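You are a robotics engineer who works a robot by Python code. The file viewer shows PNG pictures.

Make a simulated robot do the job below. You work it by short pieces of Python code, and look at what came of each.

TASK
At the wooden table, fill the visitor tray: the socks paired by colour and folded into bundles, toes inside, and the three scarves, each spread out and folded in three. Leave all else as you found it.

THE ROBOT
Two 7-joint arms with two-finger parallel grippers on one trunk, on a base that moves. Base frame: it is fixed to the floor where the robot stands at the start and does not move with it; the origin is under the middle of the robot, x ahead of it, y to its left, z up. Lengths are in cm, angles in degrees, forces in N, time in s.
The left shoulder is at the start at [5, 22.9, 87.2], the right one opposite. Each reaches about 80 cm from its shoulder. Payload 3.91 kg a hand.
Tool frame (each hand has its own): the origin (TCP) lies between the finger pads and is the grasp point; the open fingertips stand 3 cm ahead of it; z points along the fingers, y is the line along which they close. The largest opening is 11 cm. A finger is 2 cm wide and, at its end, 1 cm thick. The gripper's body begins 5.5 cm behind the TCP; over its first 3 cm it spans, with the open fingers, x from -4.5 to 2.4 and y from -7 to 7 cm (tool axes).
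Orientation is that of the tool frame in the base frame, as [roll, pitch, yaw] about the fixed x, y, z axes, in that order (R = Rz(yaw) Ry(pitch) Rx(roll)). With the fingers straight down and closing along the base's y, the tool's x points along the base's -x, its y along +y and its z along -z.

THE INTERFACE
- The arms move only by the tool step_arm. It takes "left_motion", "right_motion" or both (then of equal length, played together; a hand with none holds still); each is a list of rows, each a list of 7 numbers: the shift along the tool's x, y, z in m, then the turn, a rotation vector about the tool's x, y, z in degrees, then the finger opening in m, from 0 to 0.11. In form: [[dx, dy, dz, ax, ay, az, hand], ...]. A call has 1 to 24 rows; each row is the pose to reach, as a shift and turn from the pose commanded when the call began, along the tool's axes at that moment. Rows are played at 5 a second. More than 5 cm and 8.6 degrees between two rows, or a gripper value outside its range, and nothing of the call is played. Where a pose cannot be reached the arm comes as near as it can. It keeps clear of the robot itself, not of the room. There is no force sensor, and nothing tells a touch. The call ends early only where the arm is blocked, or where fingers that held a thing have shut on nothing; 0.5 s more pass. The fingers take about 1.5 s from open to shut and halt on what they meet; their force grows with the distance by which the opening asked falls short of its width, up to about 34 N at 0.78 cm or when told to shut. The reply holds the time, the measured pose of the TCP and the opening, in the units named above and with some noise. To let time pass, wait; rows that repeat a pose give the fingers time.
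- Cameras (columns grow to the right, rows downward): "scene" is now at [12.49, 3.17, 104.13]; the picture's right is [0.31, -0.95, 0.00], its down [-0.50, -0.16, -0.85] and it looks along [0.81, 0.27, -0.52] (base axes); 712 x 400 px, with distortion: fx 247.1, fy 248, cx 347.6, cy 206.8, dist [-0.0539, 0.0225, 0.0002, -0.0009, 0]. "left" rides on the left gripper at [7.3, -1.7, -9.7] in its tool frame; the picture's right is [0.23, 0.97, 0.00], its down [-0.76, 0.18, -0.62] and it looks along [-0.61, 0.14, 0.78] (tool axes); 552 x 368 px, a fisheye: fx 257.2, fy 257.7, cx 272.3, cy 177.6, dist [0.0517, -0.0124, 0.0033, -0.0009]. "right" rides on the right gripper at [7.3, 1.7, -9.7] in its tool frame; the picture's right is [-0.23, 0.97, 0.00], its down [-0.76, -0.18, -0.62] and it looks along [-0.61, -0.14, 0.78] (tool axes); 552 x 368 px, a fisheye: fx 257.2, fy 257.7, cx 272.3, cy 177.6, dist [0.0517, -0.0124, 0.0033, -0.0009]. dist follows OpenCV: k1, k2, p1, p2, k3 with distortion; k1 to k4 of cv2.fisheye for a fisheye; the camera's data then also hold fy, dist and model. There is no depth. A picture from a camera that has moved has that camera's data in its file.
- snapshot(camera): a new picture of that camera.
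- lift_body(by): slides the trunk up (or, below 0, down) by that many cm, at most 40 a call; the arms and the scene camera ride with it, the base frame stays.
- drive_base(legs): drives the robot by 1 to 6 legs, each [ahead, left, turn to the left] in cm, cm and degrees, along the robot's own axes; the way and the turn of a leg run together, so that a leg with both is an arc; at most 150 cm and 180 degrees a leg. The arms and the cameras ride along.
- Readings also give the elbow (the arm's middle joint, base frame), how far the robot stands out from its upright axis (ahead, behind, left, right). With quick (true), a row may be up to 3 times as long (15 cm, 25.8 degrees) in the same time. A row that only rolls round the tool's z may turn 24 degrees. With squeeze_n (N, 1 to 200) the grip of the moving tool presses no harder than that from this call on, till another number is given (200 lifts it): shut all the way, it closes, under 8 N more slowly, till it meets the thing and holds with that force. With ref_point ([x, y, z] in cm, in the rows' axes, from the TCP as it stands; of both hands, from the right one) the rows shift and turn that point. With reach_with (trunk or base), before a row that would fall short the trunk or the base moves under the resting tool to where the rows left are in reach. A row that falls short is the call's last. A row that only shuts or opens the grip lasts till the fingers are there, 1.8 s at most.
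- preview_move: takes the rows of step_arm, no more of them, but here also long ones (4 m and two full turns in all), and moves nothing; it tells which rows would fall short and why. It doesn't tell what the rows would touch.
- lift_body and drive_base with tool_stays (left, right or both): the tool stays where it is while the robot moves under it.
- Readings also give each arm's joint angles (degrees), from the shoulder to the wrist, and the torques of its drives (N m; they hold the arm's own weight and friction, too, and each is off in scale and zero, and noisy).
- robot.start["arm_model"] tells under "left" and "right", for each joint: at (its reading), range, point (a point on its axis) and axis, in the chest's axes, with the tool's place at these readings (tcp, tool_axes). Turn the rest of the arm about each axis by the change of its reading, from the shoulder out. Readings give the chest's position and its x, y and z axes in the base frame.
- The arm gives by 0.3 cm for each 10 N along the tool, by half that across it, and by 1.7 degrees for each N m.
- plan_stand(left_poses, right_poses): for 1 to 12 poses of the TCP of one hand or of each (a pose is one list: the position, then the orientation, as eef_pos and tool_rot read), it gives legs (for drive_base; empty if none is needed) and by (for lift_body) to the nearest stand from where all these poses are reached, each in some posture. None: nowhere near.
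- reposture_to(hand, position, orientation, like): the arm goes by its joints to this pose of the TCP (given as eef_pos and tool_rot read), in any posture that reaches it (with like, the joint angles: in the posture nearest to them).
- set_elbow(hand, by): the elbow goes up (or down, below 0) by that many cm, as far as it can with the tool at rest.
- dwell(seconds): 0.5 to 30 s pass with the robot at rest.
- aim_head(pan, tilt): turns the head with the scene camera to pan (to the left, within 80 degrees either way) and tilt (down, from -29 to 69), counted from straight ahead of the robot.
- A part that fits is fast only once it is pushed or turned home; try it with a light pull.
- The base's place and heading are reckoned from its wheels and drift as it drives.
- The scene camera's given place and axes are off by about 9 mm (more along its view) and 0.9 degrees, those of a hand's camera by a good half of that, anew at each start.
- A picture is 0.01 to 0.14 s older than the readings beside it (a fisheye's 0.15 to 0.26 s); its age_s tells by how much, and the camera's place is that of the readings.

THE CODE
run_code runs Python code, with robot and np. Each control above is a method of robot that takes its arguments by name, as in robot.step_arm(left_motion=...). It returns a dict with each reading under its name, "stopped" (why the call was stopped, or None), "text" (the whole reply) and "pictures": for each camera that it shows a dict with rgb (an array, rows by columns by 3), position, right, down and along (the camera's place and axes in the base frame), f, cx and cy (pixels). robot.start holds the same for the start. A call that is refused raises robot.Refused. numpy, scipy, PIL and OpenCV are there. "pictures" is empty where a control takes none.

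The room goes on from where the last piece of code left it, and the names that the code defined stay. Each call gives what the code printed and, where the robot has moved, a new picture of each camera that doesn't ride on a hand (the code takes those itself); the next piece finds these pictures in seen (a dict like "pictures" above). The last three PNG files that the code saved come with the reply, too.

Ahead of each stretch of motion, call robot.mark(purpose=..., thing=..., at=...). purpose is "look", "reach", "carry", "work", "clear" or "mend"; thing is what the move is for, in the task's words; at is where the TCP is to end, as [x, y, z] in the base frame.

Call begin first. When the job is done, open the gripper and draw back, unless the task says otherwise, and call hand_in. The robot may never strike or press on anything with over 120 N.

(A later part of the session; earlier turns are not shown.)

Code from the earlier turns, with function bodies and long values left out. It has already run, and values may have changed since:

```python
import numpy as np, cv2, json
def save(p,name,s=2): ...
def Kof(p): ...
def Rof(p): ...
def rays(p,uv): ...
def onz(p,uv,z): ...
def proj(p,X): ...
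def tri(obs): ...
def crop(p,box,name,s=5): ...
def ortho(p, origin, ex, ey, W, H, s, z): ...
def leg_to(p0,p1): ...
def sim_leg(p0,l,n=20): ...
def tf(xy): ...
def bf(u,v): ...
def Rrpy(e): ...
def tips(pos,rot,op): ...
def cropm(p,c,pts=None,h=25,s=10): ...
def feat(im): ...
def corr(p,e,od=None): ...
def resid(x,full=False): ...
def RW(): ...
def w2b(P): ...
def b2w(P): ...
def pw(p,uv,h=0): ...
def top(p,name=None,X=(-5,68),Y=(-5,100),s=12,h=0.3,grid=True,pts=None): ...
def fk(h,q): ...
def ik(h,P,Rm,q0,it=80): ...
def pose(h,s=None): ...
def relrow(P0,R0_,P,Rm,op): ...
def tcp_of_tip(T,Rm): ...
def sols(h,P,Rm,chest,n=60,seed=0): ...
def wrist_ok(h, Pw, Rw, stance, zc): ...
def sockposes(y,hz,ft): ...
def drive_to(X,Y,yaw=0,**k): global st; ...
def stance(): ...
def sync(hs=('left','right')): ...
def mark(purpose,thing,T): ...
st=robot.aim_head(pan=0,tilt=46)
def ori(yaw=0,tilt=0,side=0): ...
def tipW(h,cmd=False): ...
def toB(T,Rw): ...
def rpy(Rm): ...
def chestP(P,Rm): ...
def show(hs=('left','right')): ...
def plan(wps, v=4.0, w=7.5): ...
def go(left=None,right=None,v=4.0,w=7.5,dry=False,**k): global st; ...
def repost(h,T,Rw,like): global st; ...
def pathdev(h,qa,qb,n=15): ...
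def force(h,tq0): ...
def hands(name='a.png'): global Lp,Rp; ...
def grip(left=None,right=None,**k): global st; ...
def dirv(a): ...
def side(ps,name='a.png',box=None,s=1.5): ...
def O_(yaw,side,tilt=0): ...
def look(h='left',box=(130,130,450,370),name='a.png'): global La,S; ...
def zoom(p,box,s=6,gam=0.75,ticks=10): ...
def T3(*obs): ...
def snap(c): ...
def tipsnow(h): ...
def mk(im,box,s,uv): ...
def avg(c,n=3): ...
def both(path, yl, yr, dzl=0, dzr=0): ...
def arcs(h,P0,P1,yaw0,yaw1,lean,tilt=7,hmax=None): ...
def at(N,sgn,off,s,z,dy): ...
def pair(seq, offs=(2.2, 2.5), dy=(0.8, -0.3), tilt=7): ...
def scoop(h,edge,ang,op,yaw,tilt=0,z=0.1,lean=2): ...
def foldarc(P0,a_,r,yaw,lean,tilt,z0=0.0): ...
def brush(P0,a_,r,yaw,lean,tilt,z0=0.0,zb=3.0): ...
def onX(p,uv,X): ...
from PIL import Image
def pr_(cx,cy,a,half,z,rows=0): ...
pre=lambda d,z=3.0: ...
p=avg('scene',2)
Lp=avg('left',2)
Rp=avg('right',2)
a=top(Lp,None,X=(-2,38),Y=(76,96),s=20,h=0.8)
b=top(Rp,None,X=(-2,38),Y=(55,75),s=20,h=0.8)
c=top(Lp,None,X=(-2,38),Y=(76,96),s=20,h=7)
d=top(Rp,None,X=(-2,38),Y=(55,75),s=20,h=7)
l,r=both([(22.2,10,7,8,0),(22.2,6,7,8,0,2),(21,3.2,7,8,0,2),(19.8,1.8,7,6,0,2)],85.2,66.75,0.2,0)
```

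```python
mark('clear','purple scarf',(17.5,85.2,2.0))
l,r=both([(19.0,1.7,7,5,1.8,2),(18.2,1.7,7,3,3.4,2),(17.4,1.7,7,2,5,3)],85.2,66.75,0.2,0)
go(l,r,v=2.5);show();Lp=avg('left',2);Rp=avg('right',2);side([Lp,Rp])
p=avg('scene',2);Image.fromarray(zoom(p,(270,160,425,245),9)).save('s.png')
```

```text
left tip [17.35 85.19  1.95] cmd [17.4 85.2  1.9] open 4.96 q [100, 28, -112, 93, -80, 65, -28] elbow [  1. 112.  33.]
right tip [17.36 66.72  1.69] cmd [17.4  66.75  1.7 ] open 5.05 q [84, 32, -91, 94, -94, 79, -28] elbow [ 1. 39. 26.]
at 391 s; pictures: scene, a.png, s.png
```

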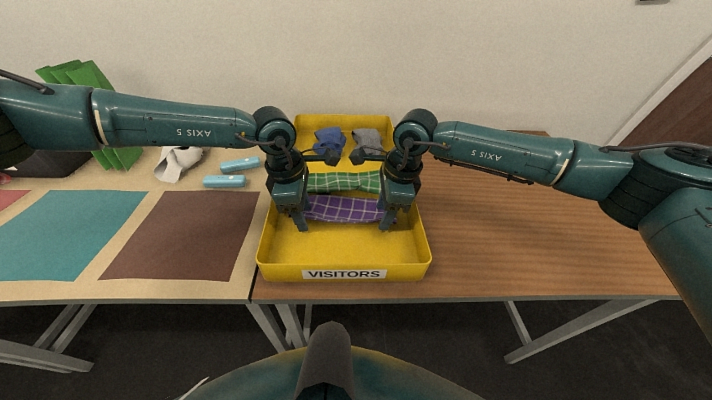

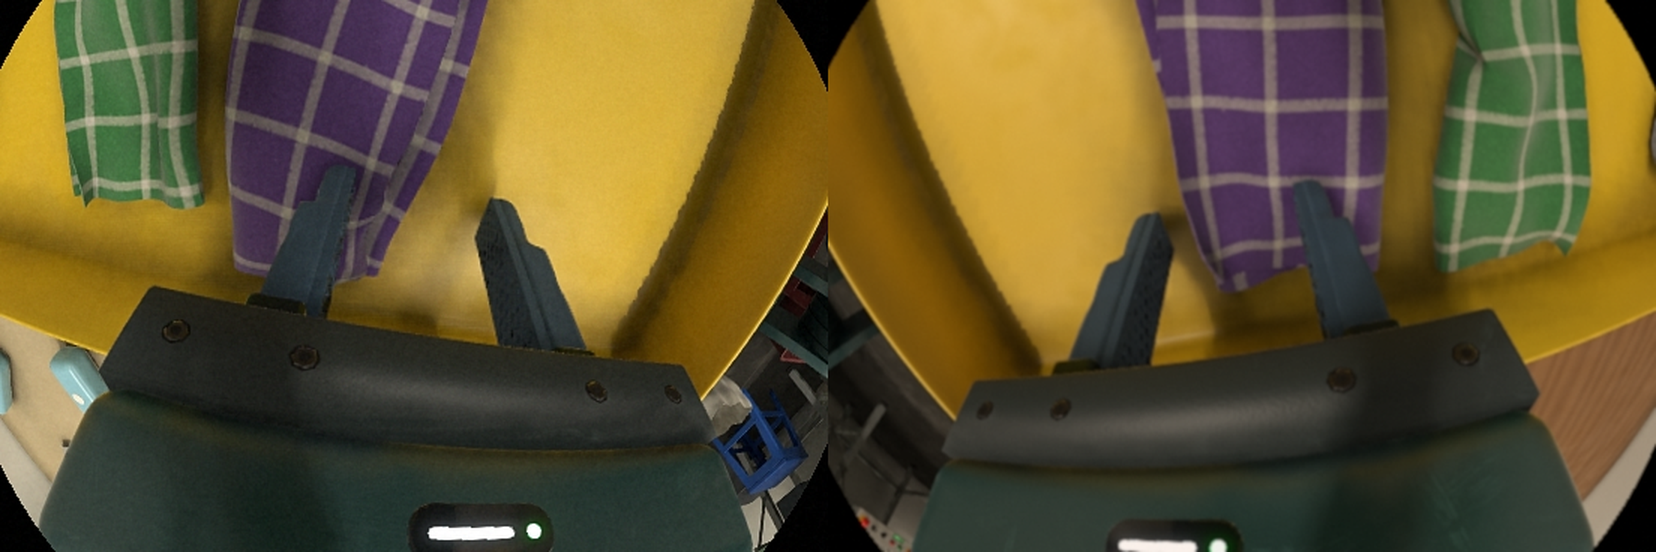

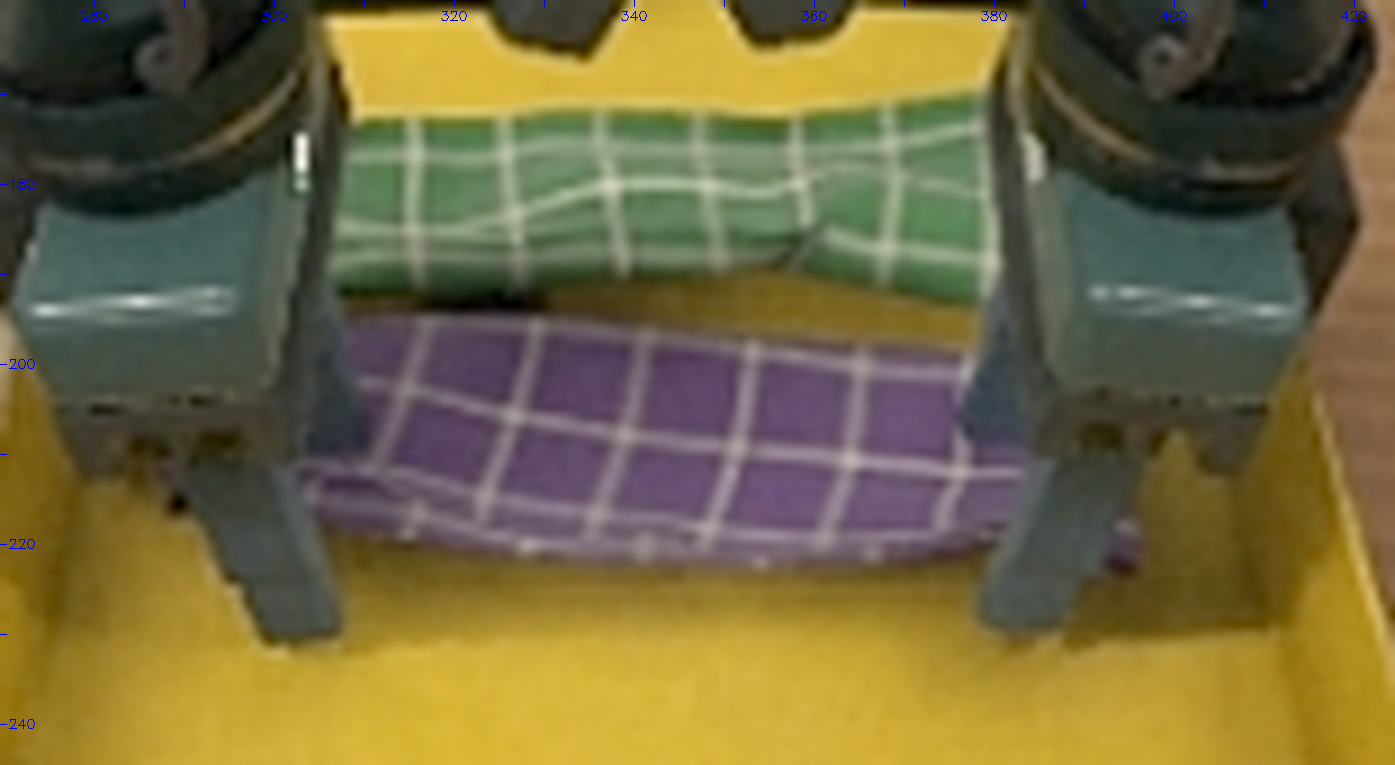

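```python
mark('clear','purple scarf',(10,86,17))
l=[((15.4,85.6,2.0),O_(-90,2,7),5,2),((13.2,85.8,2.2),O_(-90,2,7),5,2),((12,85.8,7),O_(-90,2,7),4.5),((10,87,17),O_(-90,4,7),4)]
r=[((16.4,66.75,2.3),O_(90,-2,7),5,2),((14,66.75,2.6),O_(90,-2,7),5,2),((12,66.5,7),O_(90,-2,7),4.5),((10,64,17),O_(90,-4,7),4)]
go(l,r,v=3);show();Lp=avg('left',2);Rp=avg('right',2)
p=avg('scene',3);Image.fromarray(zoom(p,(270,110,425,245),8)).save('s.png')
a=top(Lp,None,X=(10,38),Y=(74,94),s=30,h=1.3);b=top(Rp,None,X=(10,38),Y=(57,77),s=30,h=1.3)
Image.fromarray(np.hstack([a,b])).save('t.png')
```

```text
left tip [ 9.97 86.99 17.03] cmd [10. 87. 17.] open 4.19 q [118, 38, -104, 111, -69, 78, -20] elbow [ -4. 117.  40.]
right tip [ 9.97 64.02 17.03] cmd [10. 64. 17.] open 4.06 q [99, 43, -81, 112, -79, 93, -18] elbow [-3. 34. 33.]
at 393 s; pictures: scene, s.png, t.png
```

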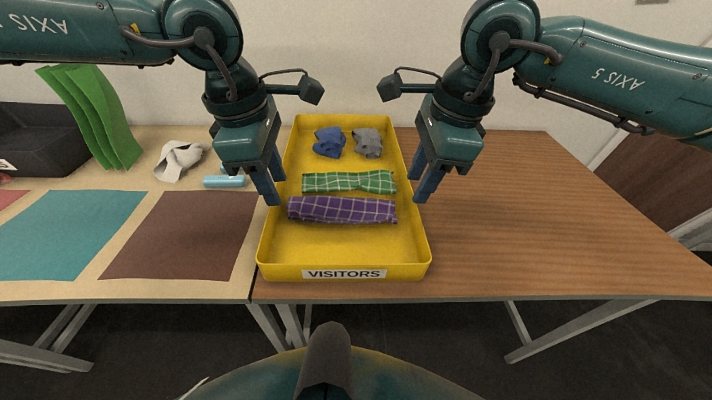

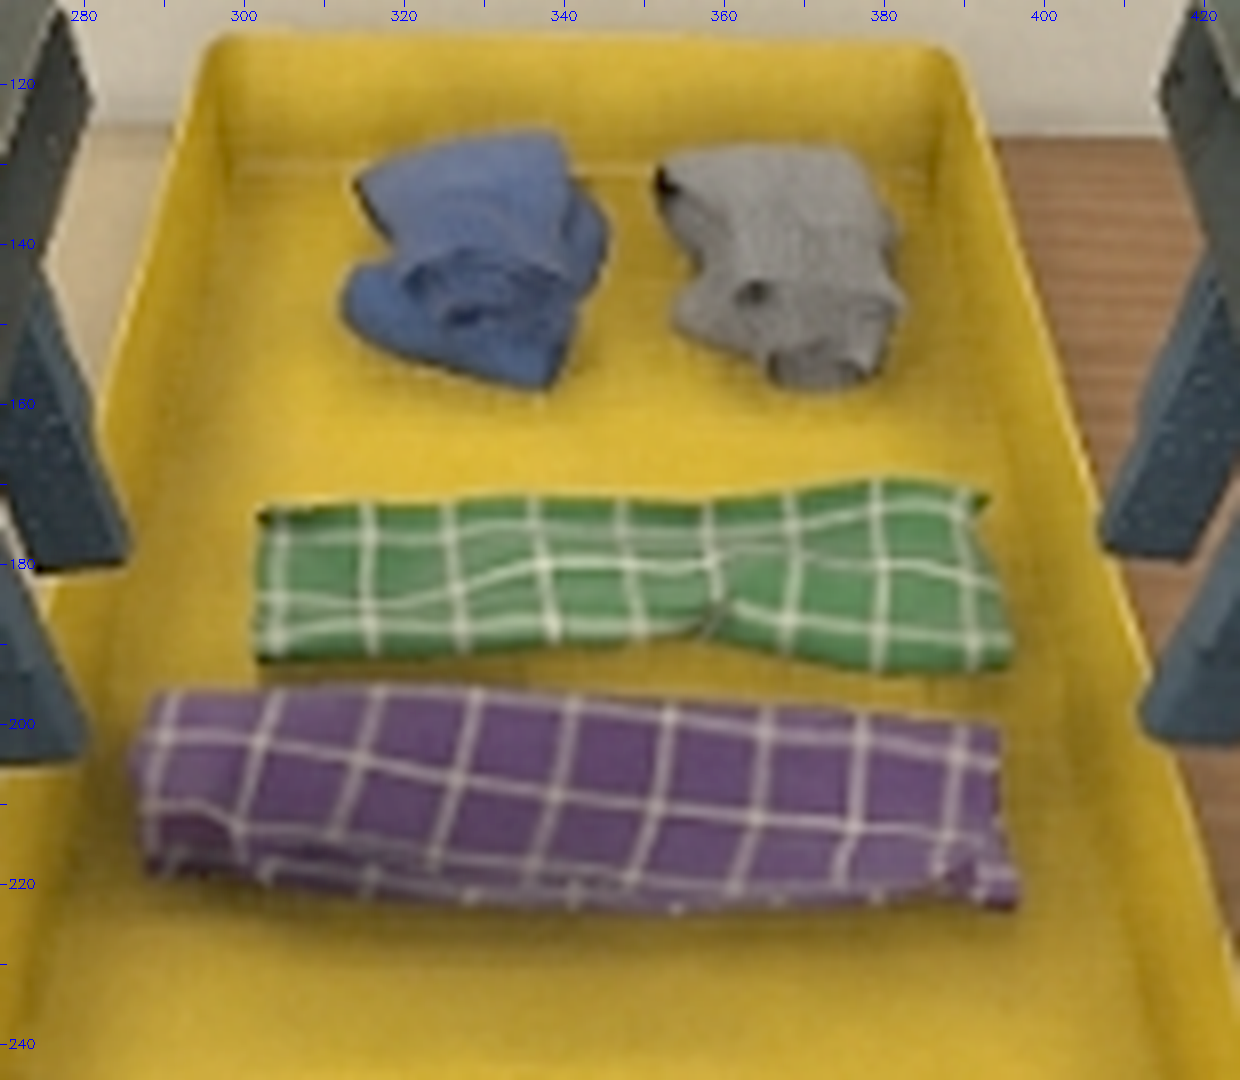

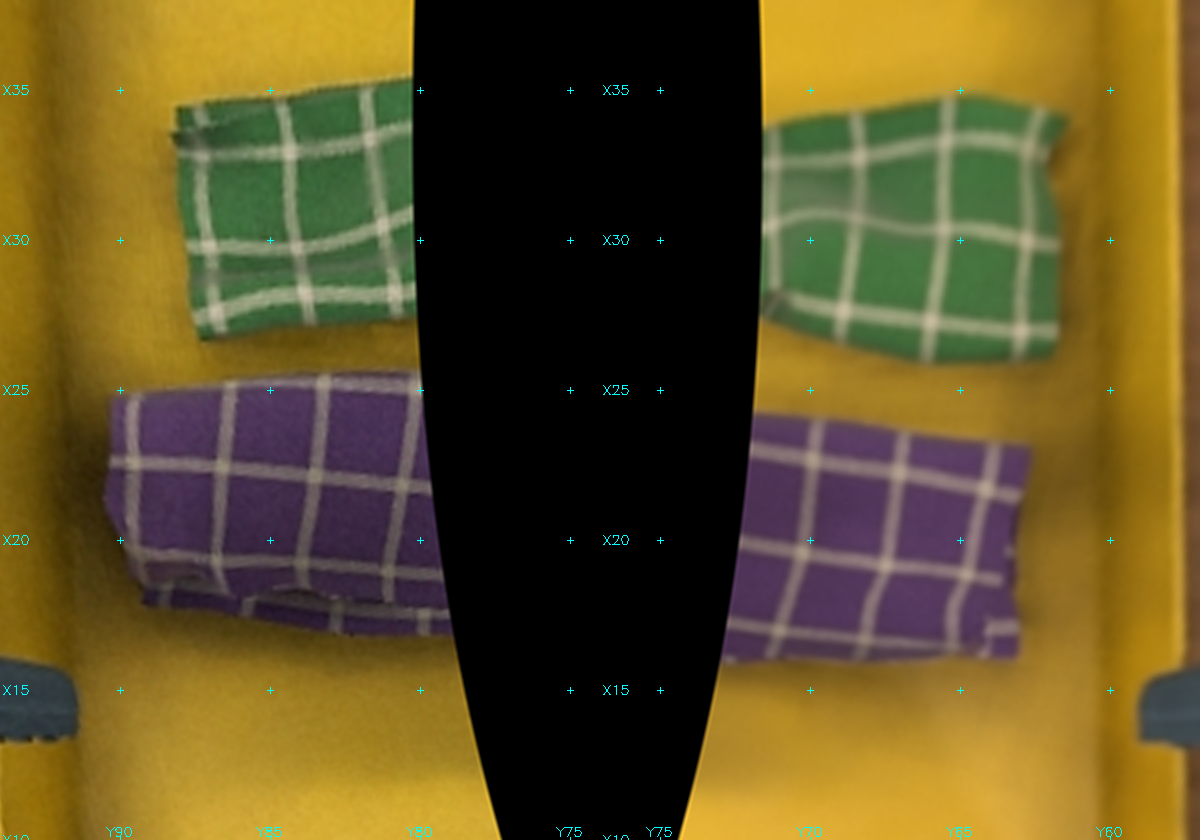

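```python
mark('reach','red scarf',(10,176,17))
drive_to(-31.5,166,0);show()
p=avg('scene',3);Image.fromarray(p['rgb']).resize((1424,800),Image.LANCZOS).save('s.png');hands('a.png')
```

```text
stopped None at [-32.52 164.     1.1   28.43]
left tip [  9.35 175.08  16.99] cmd [  9.35 175.08  16.99] open 4.19 q [118, 38, -104, 111, -69, 78, -20] elbow [ -5. 205.  40.]
right tip [  9.74 152.14  17.03] cmd [  9.74 152.14  17.03] open 4.06 q [99, 43, -82, 112, -79, 93, -19] elbow [ -2. 122.  33.]
at 401 s; pictures: scene, s.png, a.png
```

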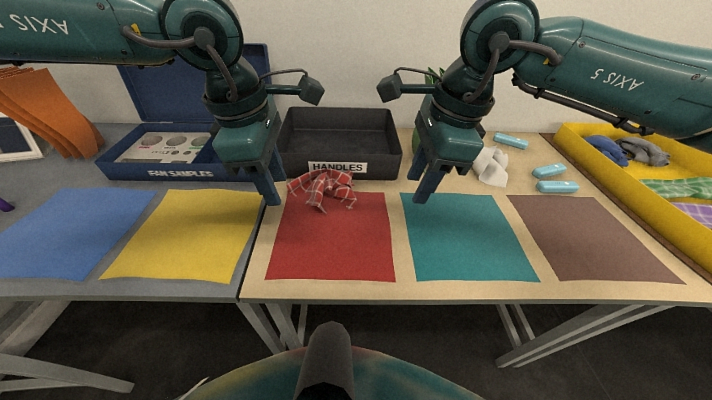

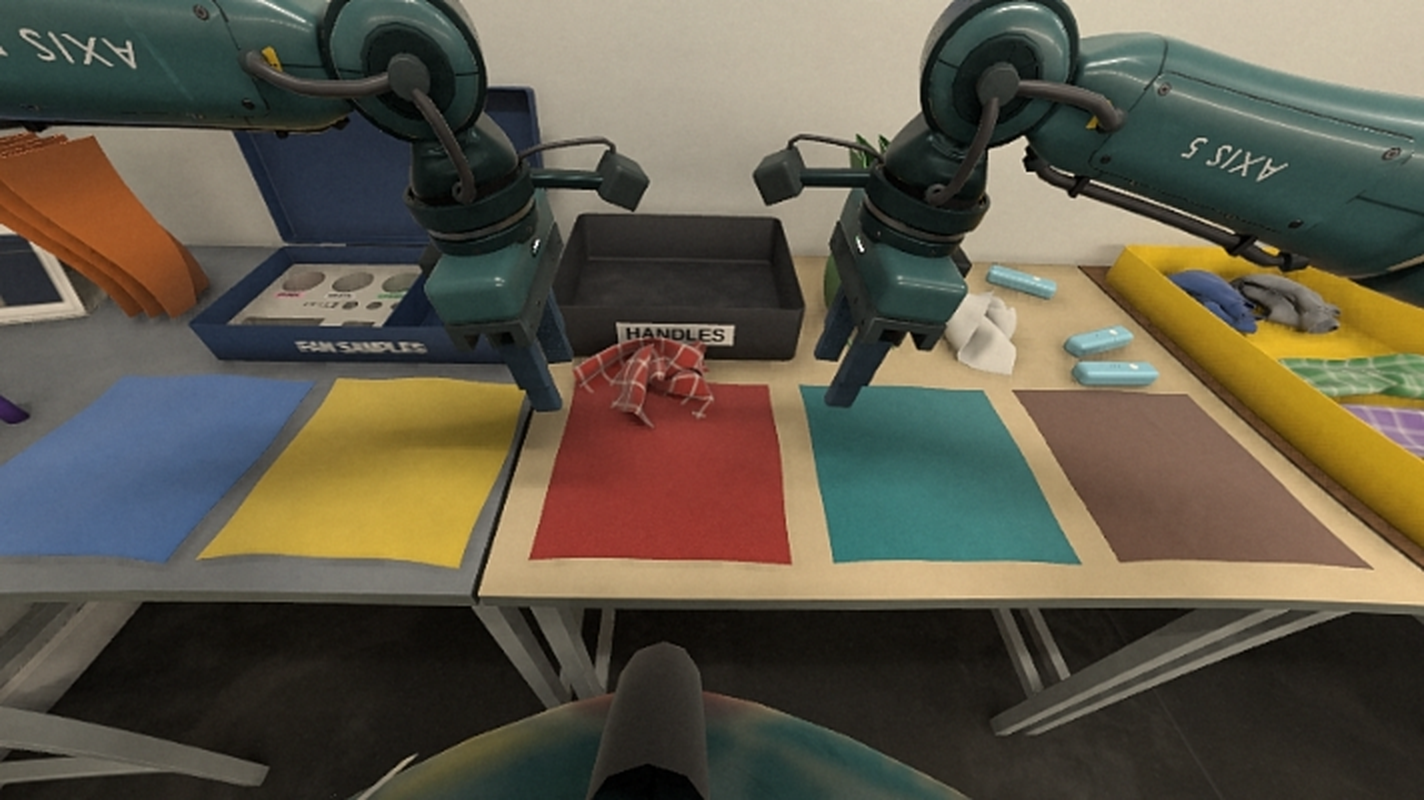

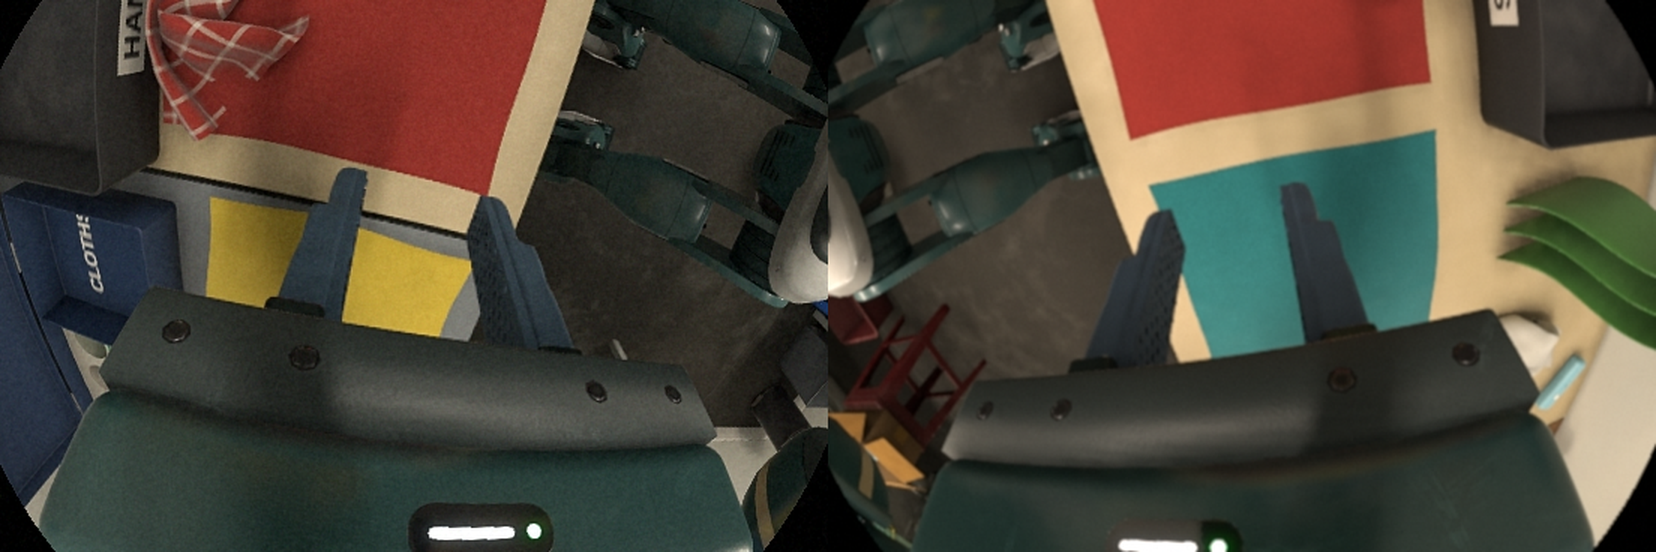

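```python
p=avg('scene',5);Lp=avg('left',4)
Image.fromarray(zoom(p,(275,155,375,225),14)).save('s.png')
Image.fromarray(zoom(Lp,(70,0,230,110),9)).save('a.png')
S0,L0=p,Lp
```

```text
at 401 s; pictures: s.png, a.png
```

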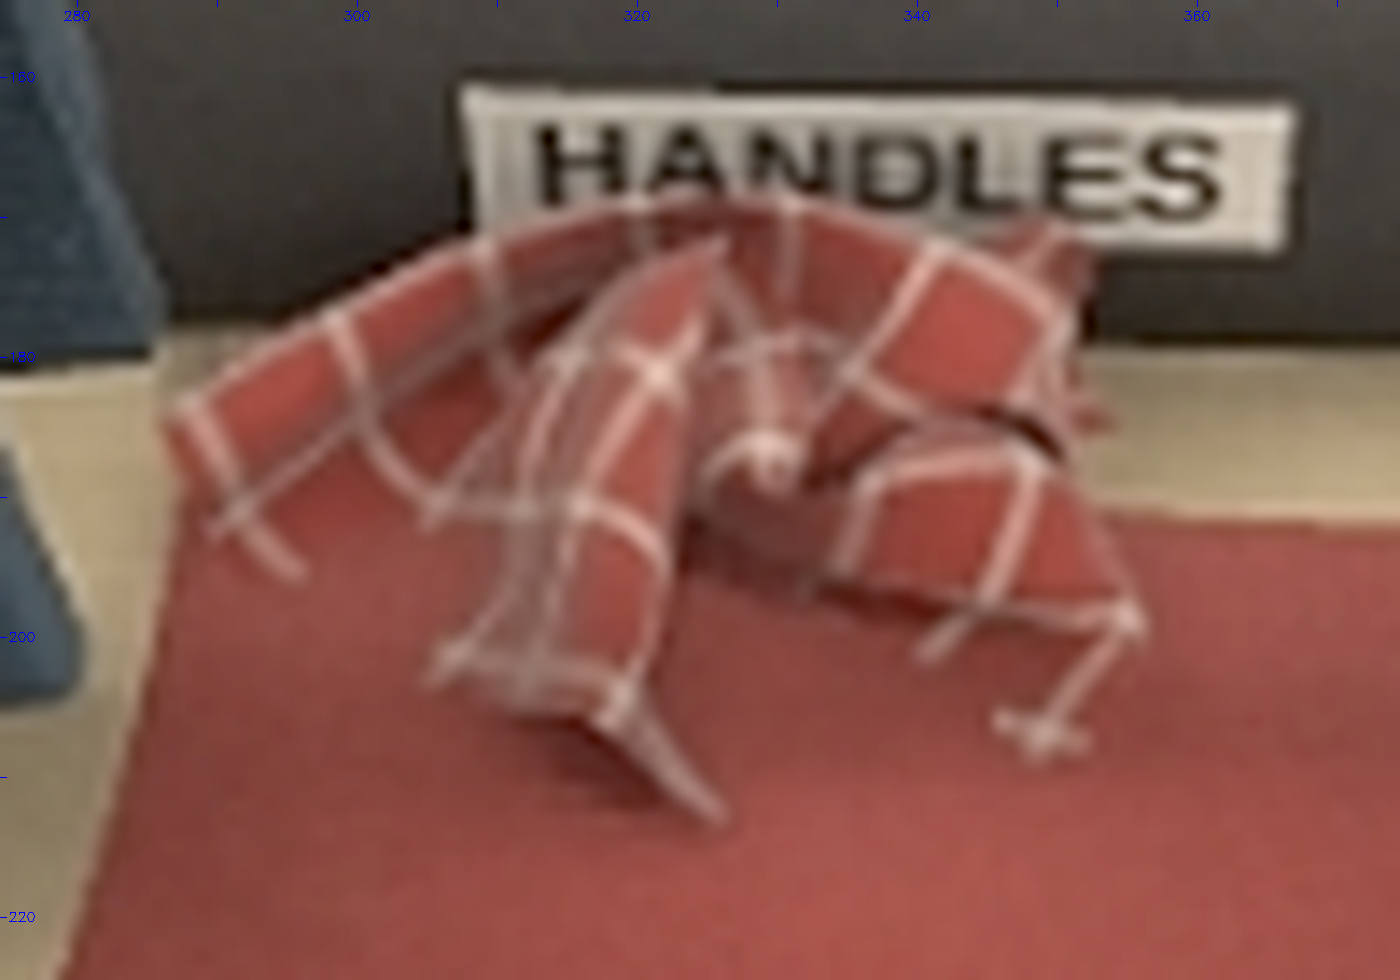

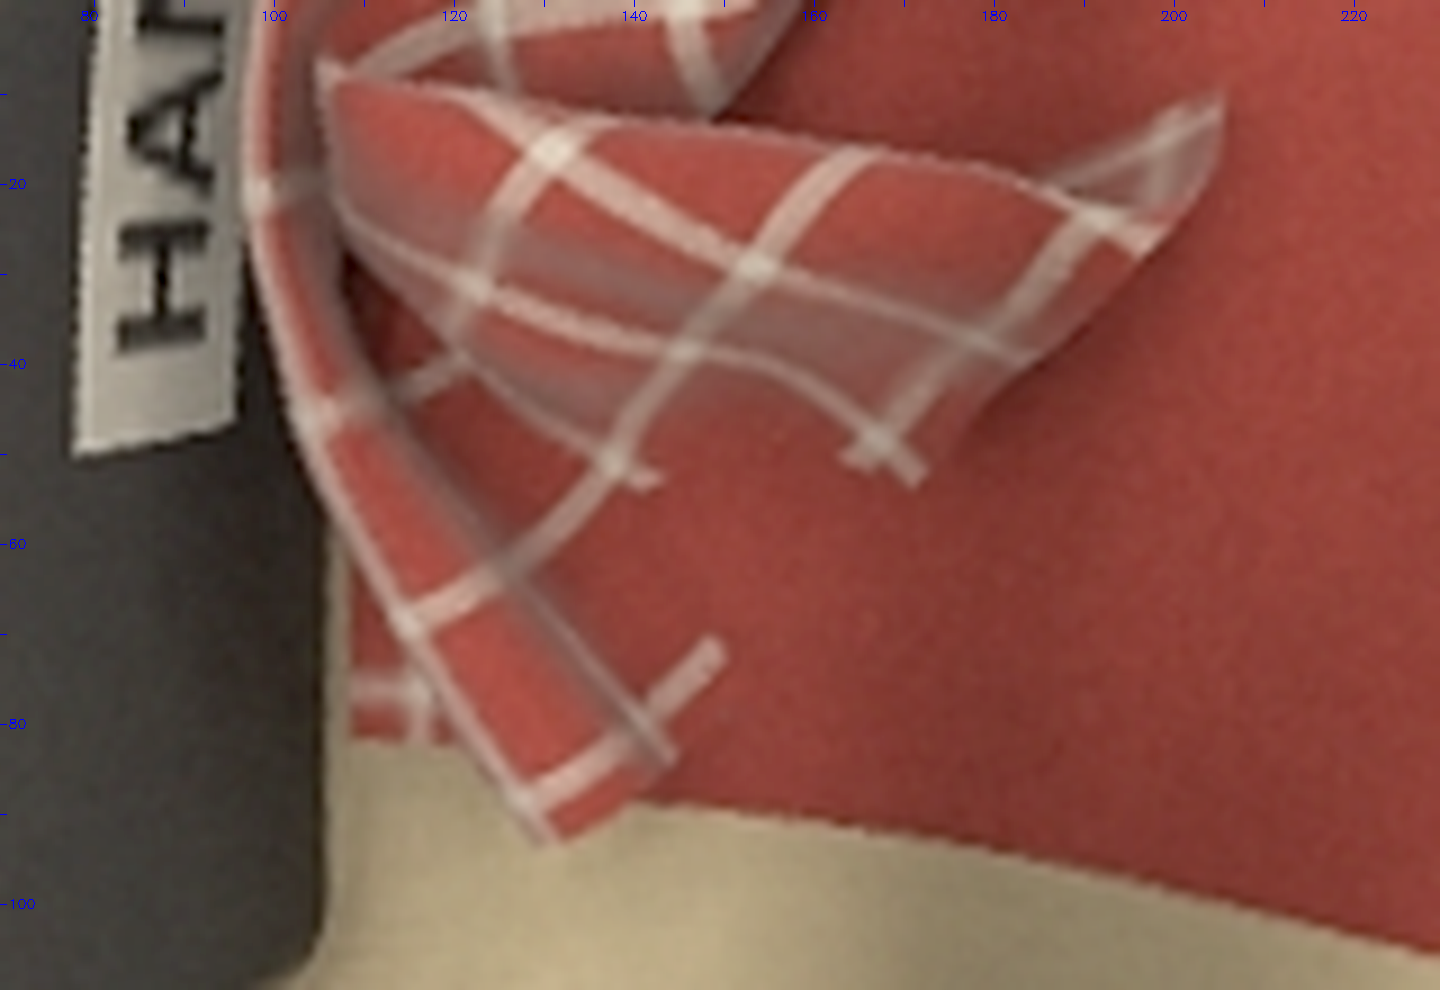

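```python
for n,a,b in [('cornerA',(326,213),(205,10.5)),('ridge hem',(318.7,204.5),(191.5,23.5)),('hem end',(317.3,206),(196.5,27)),('x2',(316,190.5),(153.5,29.3)),('x3',(321.5,181),(131,16)),('apex',(326,171.5),(106,7)),('xl',(307,201.5),(167,48.5)),('xm',(312.7,202),(178.5,37.5)),('x4',(306,190.5),(137.5,51.3)),('left end',(288,183.7),(128,88.7)),('stub',(295.7,195.3),(149,71.5))]:
    print(n,T3((S0,a),(L0,b)))
Image.fromarray(np.hstack([zoom(S0,(250,265,290,305),12),zoom(L0,(305,110,345,150),12)])).save('a.png')
Rp=avg('right',3);Image.fromarray(np.hstack([zoom(S0,(378,265,418,305),12),zoom(Rp,(185,75,225,115),12)])).save('b.png')
```

```text
cornerA (array([ 20.28, 168.52,  -0.5 ]), [0.37, 0.37])
ridge hem (array([ 20.71, 170.2 ,   1.95]), [0.39, 0.39])
hem end (array([ 19.99, 170.46,   2.18]), [0.4, 0.4])
x2 (array([ 24.81, 171.29,   2.62]), [0.49, 0.49])
x3 (array([ 27.54, 170.09,   3.33]), [0.45, 0.45])
apex (array([ 31.03, 169.22,   3.57]), [0.49, 0.49])
xl (array([ 24.2 , 173.68,  -0.57]), [0.46, 0.46])
xm (array([ 22.19, 171.92,   1.28]), [0.48, 0.48])
x4 (array([ 28.33, 174.53,  -0.59]), [0.53, 0.53])
left end (array([ 27.26, 178.6 ,   2.71]), [0.52, 0.52])
stub (array([ 26.13, 176.84,  -0.25]), [0.5, 0.5])
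at 401 s; pictures: a.png, b.png
```

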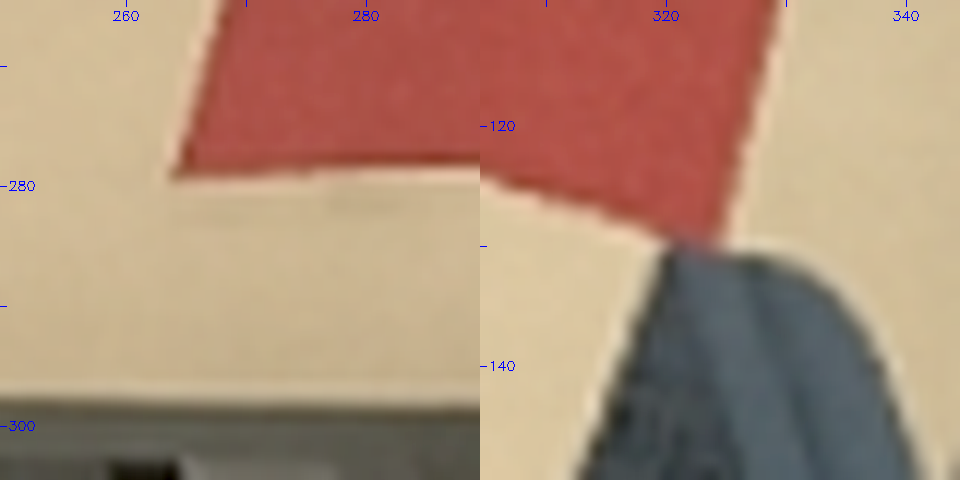

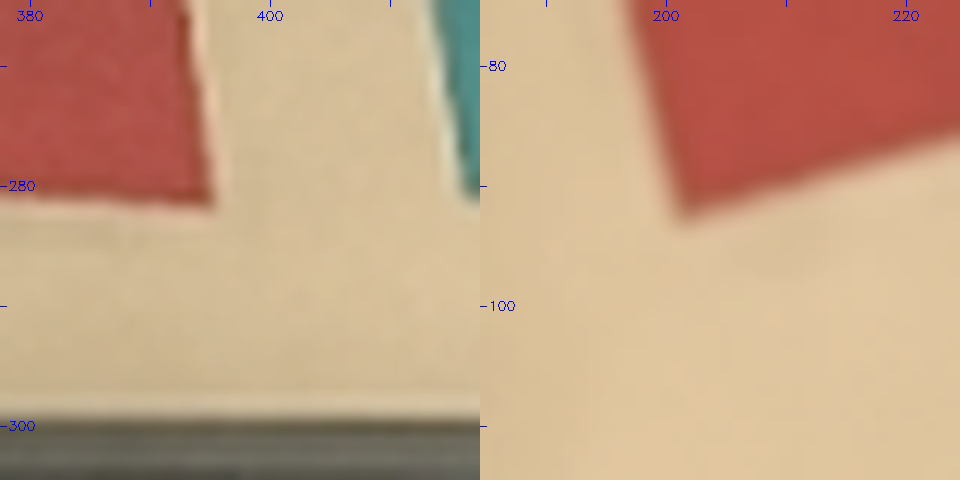

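```python
mark('reach','red scarf',(21,169,1.2))
l=[((11.5,172.5,12),O_(-45,0,28),3.6),((15.5,169.5,5.5),O_(0,0,48),3.2)]
go(l,None,dry=True)
go(l,None,v=3);show()
L1=avg('left',4);S1=avg('scene',2)
Image.fromarray(zoom(L1,(180,0,400,170),6)).save('a.png')
```

```text
14 rows: every row is in reach
left tip [ 15.48 169.4    5.52] cmd [ 15.5 169.5   5.5] open 3.25 q [97, 22, -114, 123, -144, 83, 112] elbow [  2. 197.  31.]
right tip [  9.73 152.1   17.03] cmd [  9.74 152.14  17.03] open 4.06 q [99, 43, -82, 112, -79, 93, -18] elbow [ -2. 122.  33.]
at 404 s; pictures: scene, a.png
```

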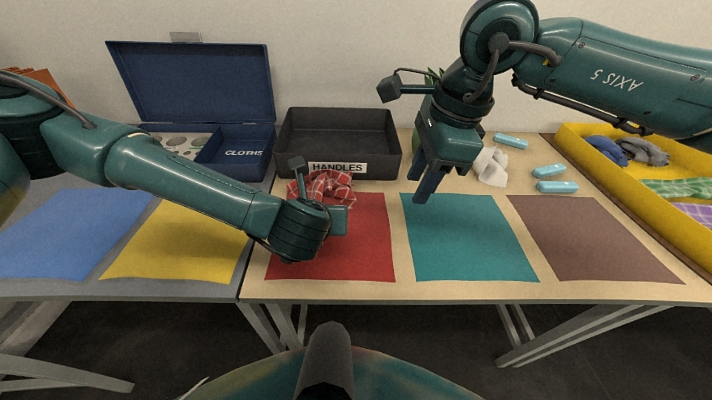

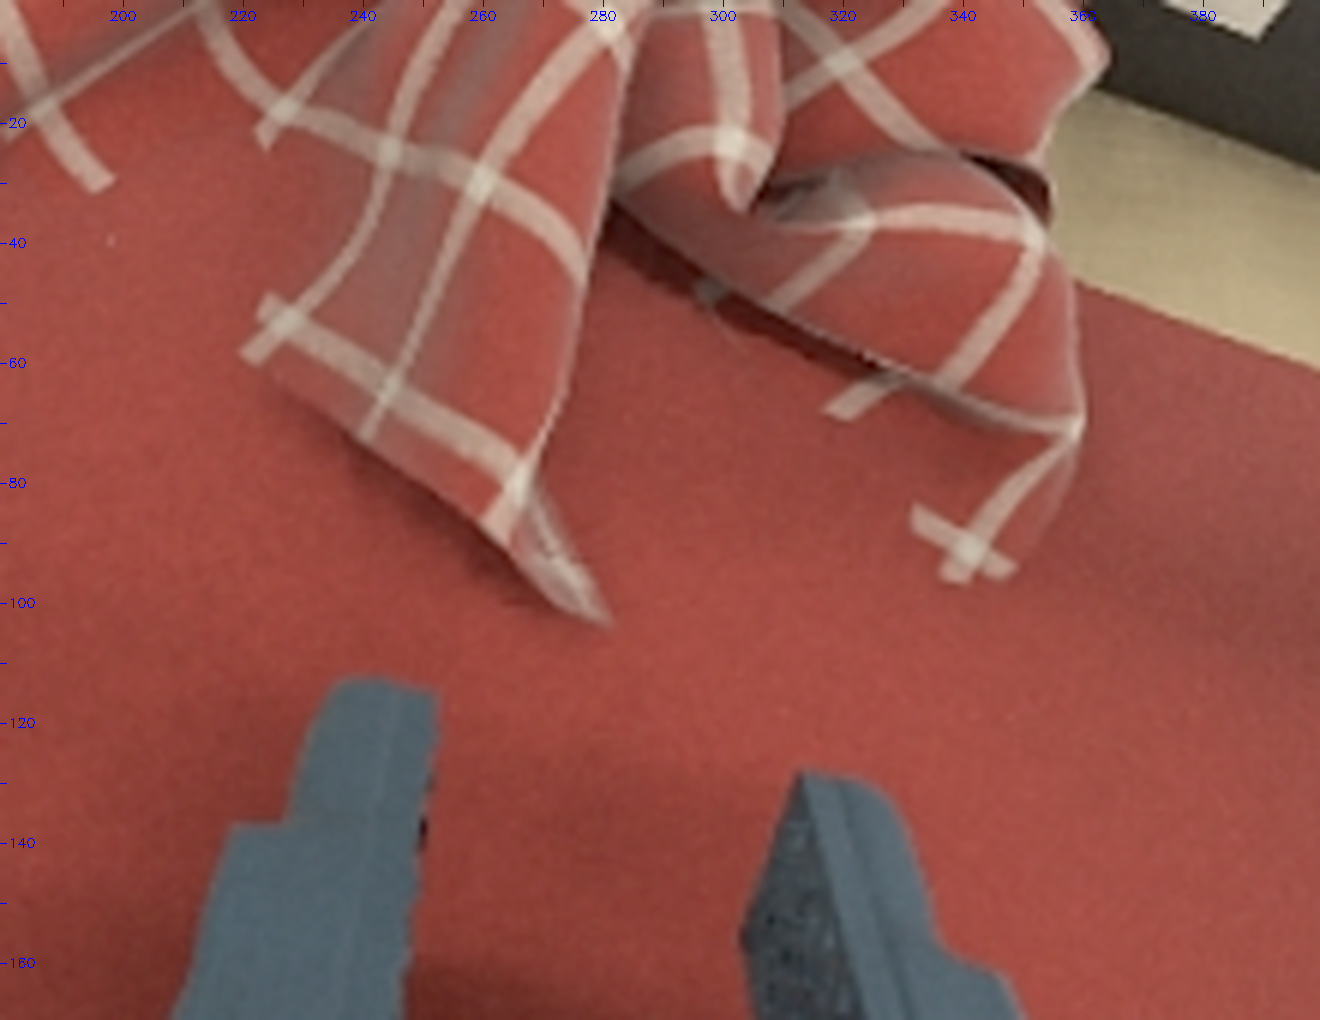

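```python
for n,a,b,c in [('cornerA',(326,213),(205,10.5),(281,103.5)),('ridge hem',(318.7,204.5),(191.5,23.5),(266,80)),('hem end',(317.3,206),(196.5,27),(262.5,88.5)),('x2',(316,190.5),(153.5,29.3),(260,30)),('xl',(307,201.5),(167,48.5),(227,53)),('xm',(312.7,202),(178.5,37.5),(244.5,65)),('x4',(306,190.5),(137.5,51.3),(227,17.5)),('stub',(295.7,195.3),(149,71.5),(196.5,30.5))]:
    print(n,T3((L1,c),(L0,b)),T3((L1,c),(S0,a)))
print('B',T3((L1,(341,91.5)),(S0,(349,207))))
for h in (-0.5,0,0.5): print(h,np.round(pw(L1,[(281,103.5),(227,53),(341,91.5)],h),2).tolist())
print(b2w(L1['position']),b2w(L0['position']),b2w(S0['position']))
```

```text
cornerA (array([ 19.66, 169.03,   1.38]), [0.11, 0.11]) (array([ 21.52, 168.51,  -1.94]), [0.25, 0.25])
ridge hem (array([ 20.02, 170.6 ,   3.75]), [0.09, 0.09]) (array([ 22.35, 170.31,   0.15]), [0.28, 0.28])
hem end (array([ 19.46, 170.8 ,   3.53]), [0.0, 0.0]) (array([ 20.97, 170.48,   1.07]), [0.28, 0.28])
x2 (array([ 24.01, 171.76,   4.06]), [0.1, 0.1]) (array([ 29.37, 171.82,  -1.75]), [0.35, 0.35])
xl (array([ 23.34, 174.01,   1.28]), [0.14, 0.14]) (array([ 26.04, 174.19,  -2.47]), [0.56, 0.56])
xm (array([ 21.57, 172.34,   2.68]), [0.08, 0.08]) (array([ 23.89, 172.21,  -0.58]), [0.47, 0.47])
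x4 (array([ 27.25, 174.91,   1.23]), [0.17, 0.17]) (array([ 31.7 , 175.41,  -3.66]), [0.7, 0.7])
stub (array([ 25.52, 177.22,   0.9 ]), [0.16, 0.16]) (array([ 24.74, 176.53,   1.39]), [0.67, 0.67])
B (array([ 25.  , 162.58,  -3.09]), [0.06, 0.06])
-0.5 [[20.65, 168.91, -0.5], [24.59, 174.43, -0.5], [23.31, 163.63, -0.5]]
0 [[20.4, 168.97, 0.0], [24.24, 174.35, 0.0], [22.99, 163.82, 0.0]]
0.5 [[20.15, 169.02, 0.5], [23.89, 174.27, 0.5], [22.67, 164.02, 0.5]]
[ 10.84 171.25  19.18] [ 10.44 169.65  30.44] [-19.97 163.77  43.53]
at 404 s; pictures: none, as the robot has not moved
```

```python
Rg=O_(0,0,51)
l=[((17.5,169.65,2.4),Rg,3.0),((19,169.65,1.85),Rg,3.0),((21.2,169.65,1.8),Rg,3.0,3)]
go(l,None,dry=True)
go(l,None,v=2);show()
L2=avg('left',3)
Image.fromarray(zoom(L2,(160,20,400,220),5)).save('a.png')
```

```text
5 rows: every row is in reach
left tip [ 21.22 169.58   1.78] cmd [ 21.2  169.65   1.8 ] open 2.98 q [92, 21, -117, 110, -152, 74, 110] elbow [  2. 197.  29.]
right tip [  9.73 152.06  16.96] cmd [  9.74 152.14  17.03] open 4.06 q [99, 43, -82, 113, -80, 93, -18] elbow [ -2. 122.  33.]
at 406 s; pictures: scene, a.png
```

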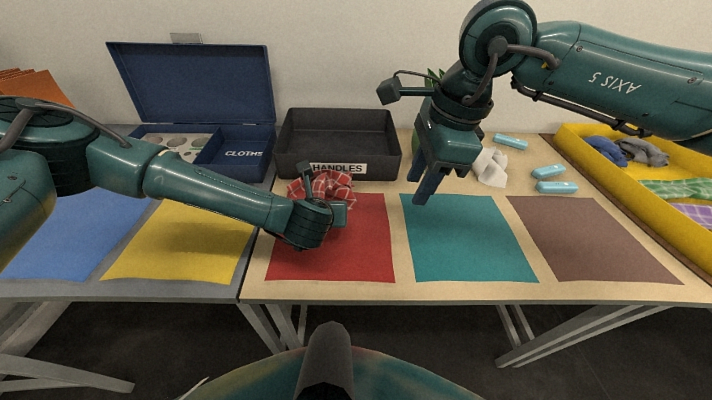

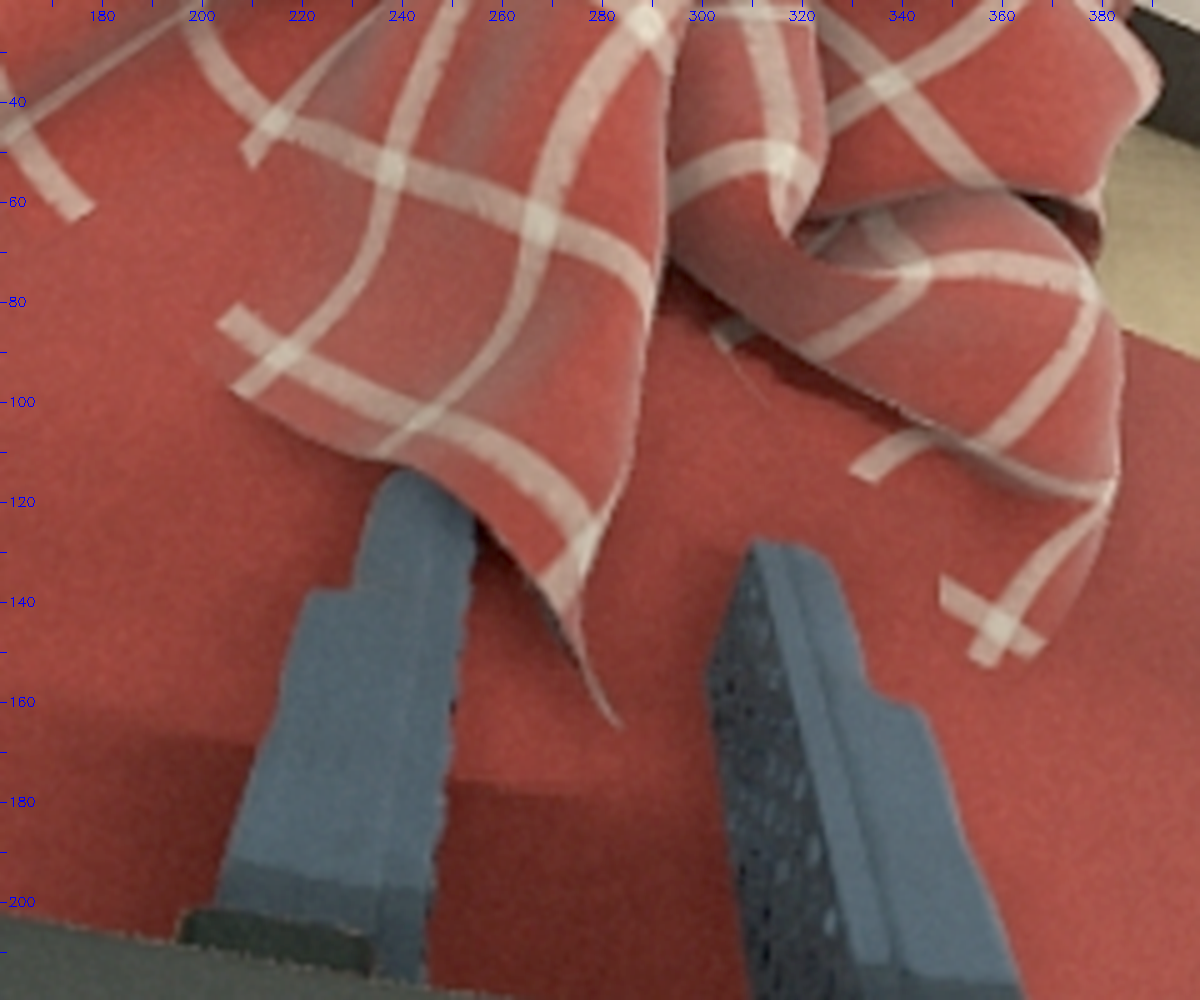

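```python
print(T3((L1,(341,91.5)),(L2,(360,145))),T3((L1,(196.5,30.5)),(L2,(175,62))),T3((L1,(281,103.5)),(L2,(284,165))))
go([((21.6,169.55,1.8),Rg,1.6,2),((21.7,169.5,1.8),Rg,0,1),((21.7,169.5,1.8),Rg,0,1)],None,v=2);show()
L3=avg('left',2)
if st['left_opening']>0.07:
    mark('carry','red scarf',(23,169.5,9))
    go([((22,169.5,4.5),Rg,0,2),((23,169.5,9),O_(-8,0,48),0,2)],None,v=2.5);show()
L4=avg('left',2);side([L3,L4])
```

```text
(array([ 22.09, 164.37,   1.44]), [0.01, 0.01]) (array([ 27.1 , 177.98,  -1.24]), [0.13, 0.13]) (array([ 19.94, 169.  ,   0.98]), [0.08, 0.08])
left tip [ 21.73 169.44   1.83] cmd [ 21.7 169.5   1.8] open 0.19 q [92, 20, -117, 109, -152, 74, 110] elbow [  2. 196.  29.]
right tip [  9.74 152.07  17.  ] cmd [  9.74 152.14  17.03] open 4.06 q [99, 43, -82, 113, -80, 93, -18] elbow [ -2. 122.  33.]
left tip [ 22.99 169.48   8.81] cmd [ 23.  169.5   9. ] open 0.19 q [103, 26, -113, 111, -137, 64, 95] elbow [  1. 199.  34.]
right tip [  9.74 152.07  17.  ] cmd [  9.74 152.14  17.03] open 4.06 q [99, 43, -81, 112, -79, 93, -19] elbow [ -2. 122.  33.]
at 409 s; pictures: scene, a.png
```

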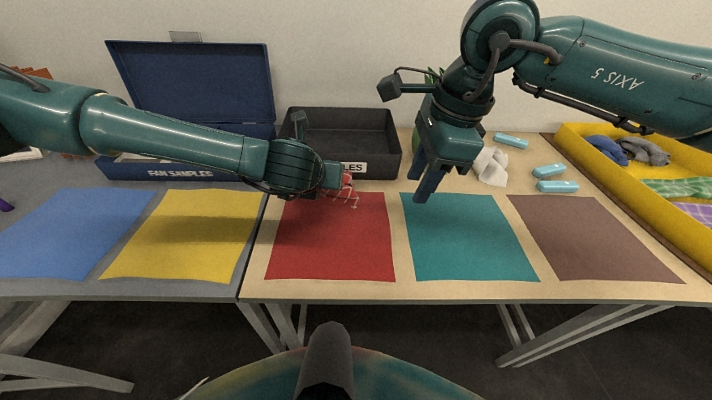

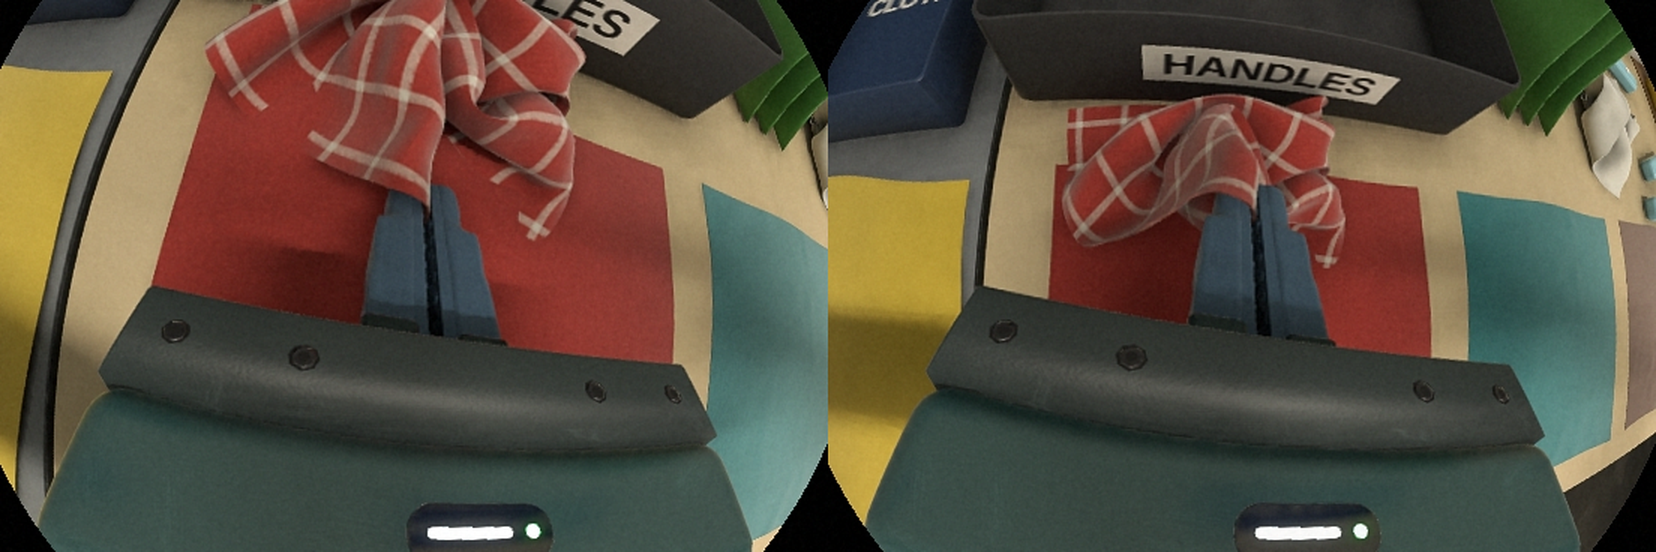

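```python
l=[((25,169.5,20),O_(-35,0,46),0),((25.5,169.5,32),O_(-70,0,46),0),((22,169,44),O_(-90,0,50),0)]
go(l,None,dry=True)
mark('carry','red scarf',l[-1][0])
go(l,None,v=3);show()
p=avg('scene',2);Image.fromarray(p['rgb']).resize((1424,800),Image.LANCZOS).save('s.png')
```

```text
13 rows: every row is in reach
left tip [ 22.   168.86  43.89] cmd [ 22. 169.  44.] open 0.19 q [116, 20, -78, 46, -43, 92, -48] elbow [ -1. 196.  42.]
right tip [  9.72 152.05  17.  ] cmd [  9.74 152.14  17.03] open 4.06 q [99, 43, -82, 112, -79, 93, -19] elbow [ -2. 122.  33.]
at 413 s; pictures: scene, s.png
```

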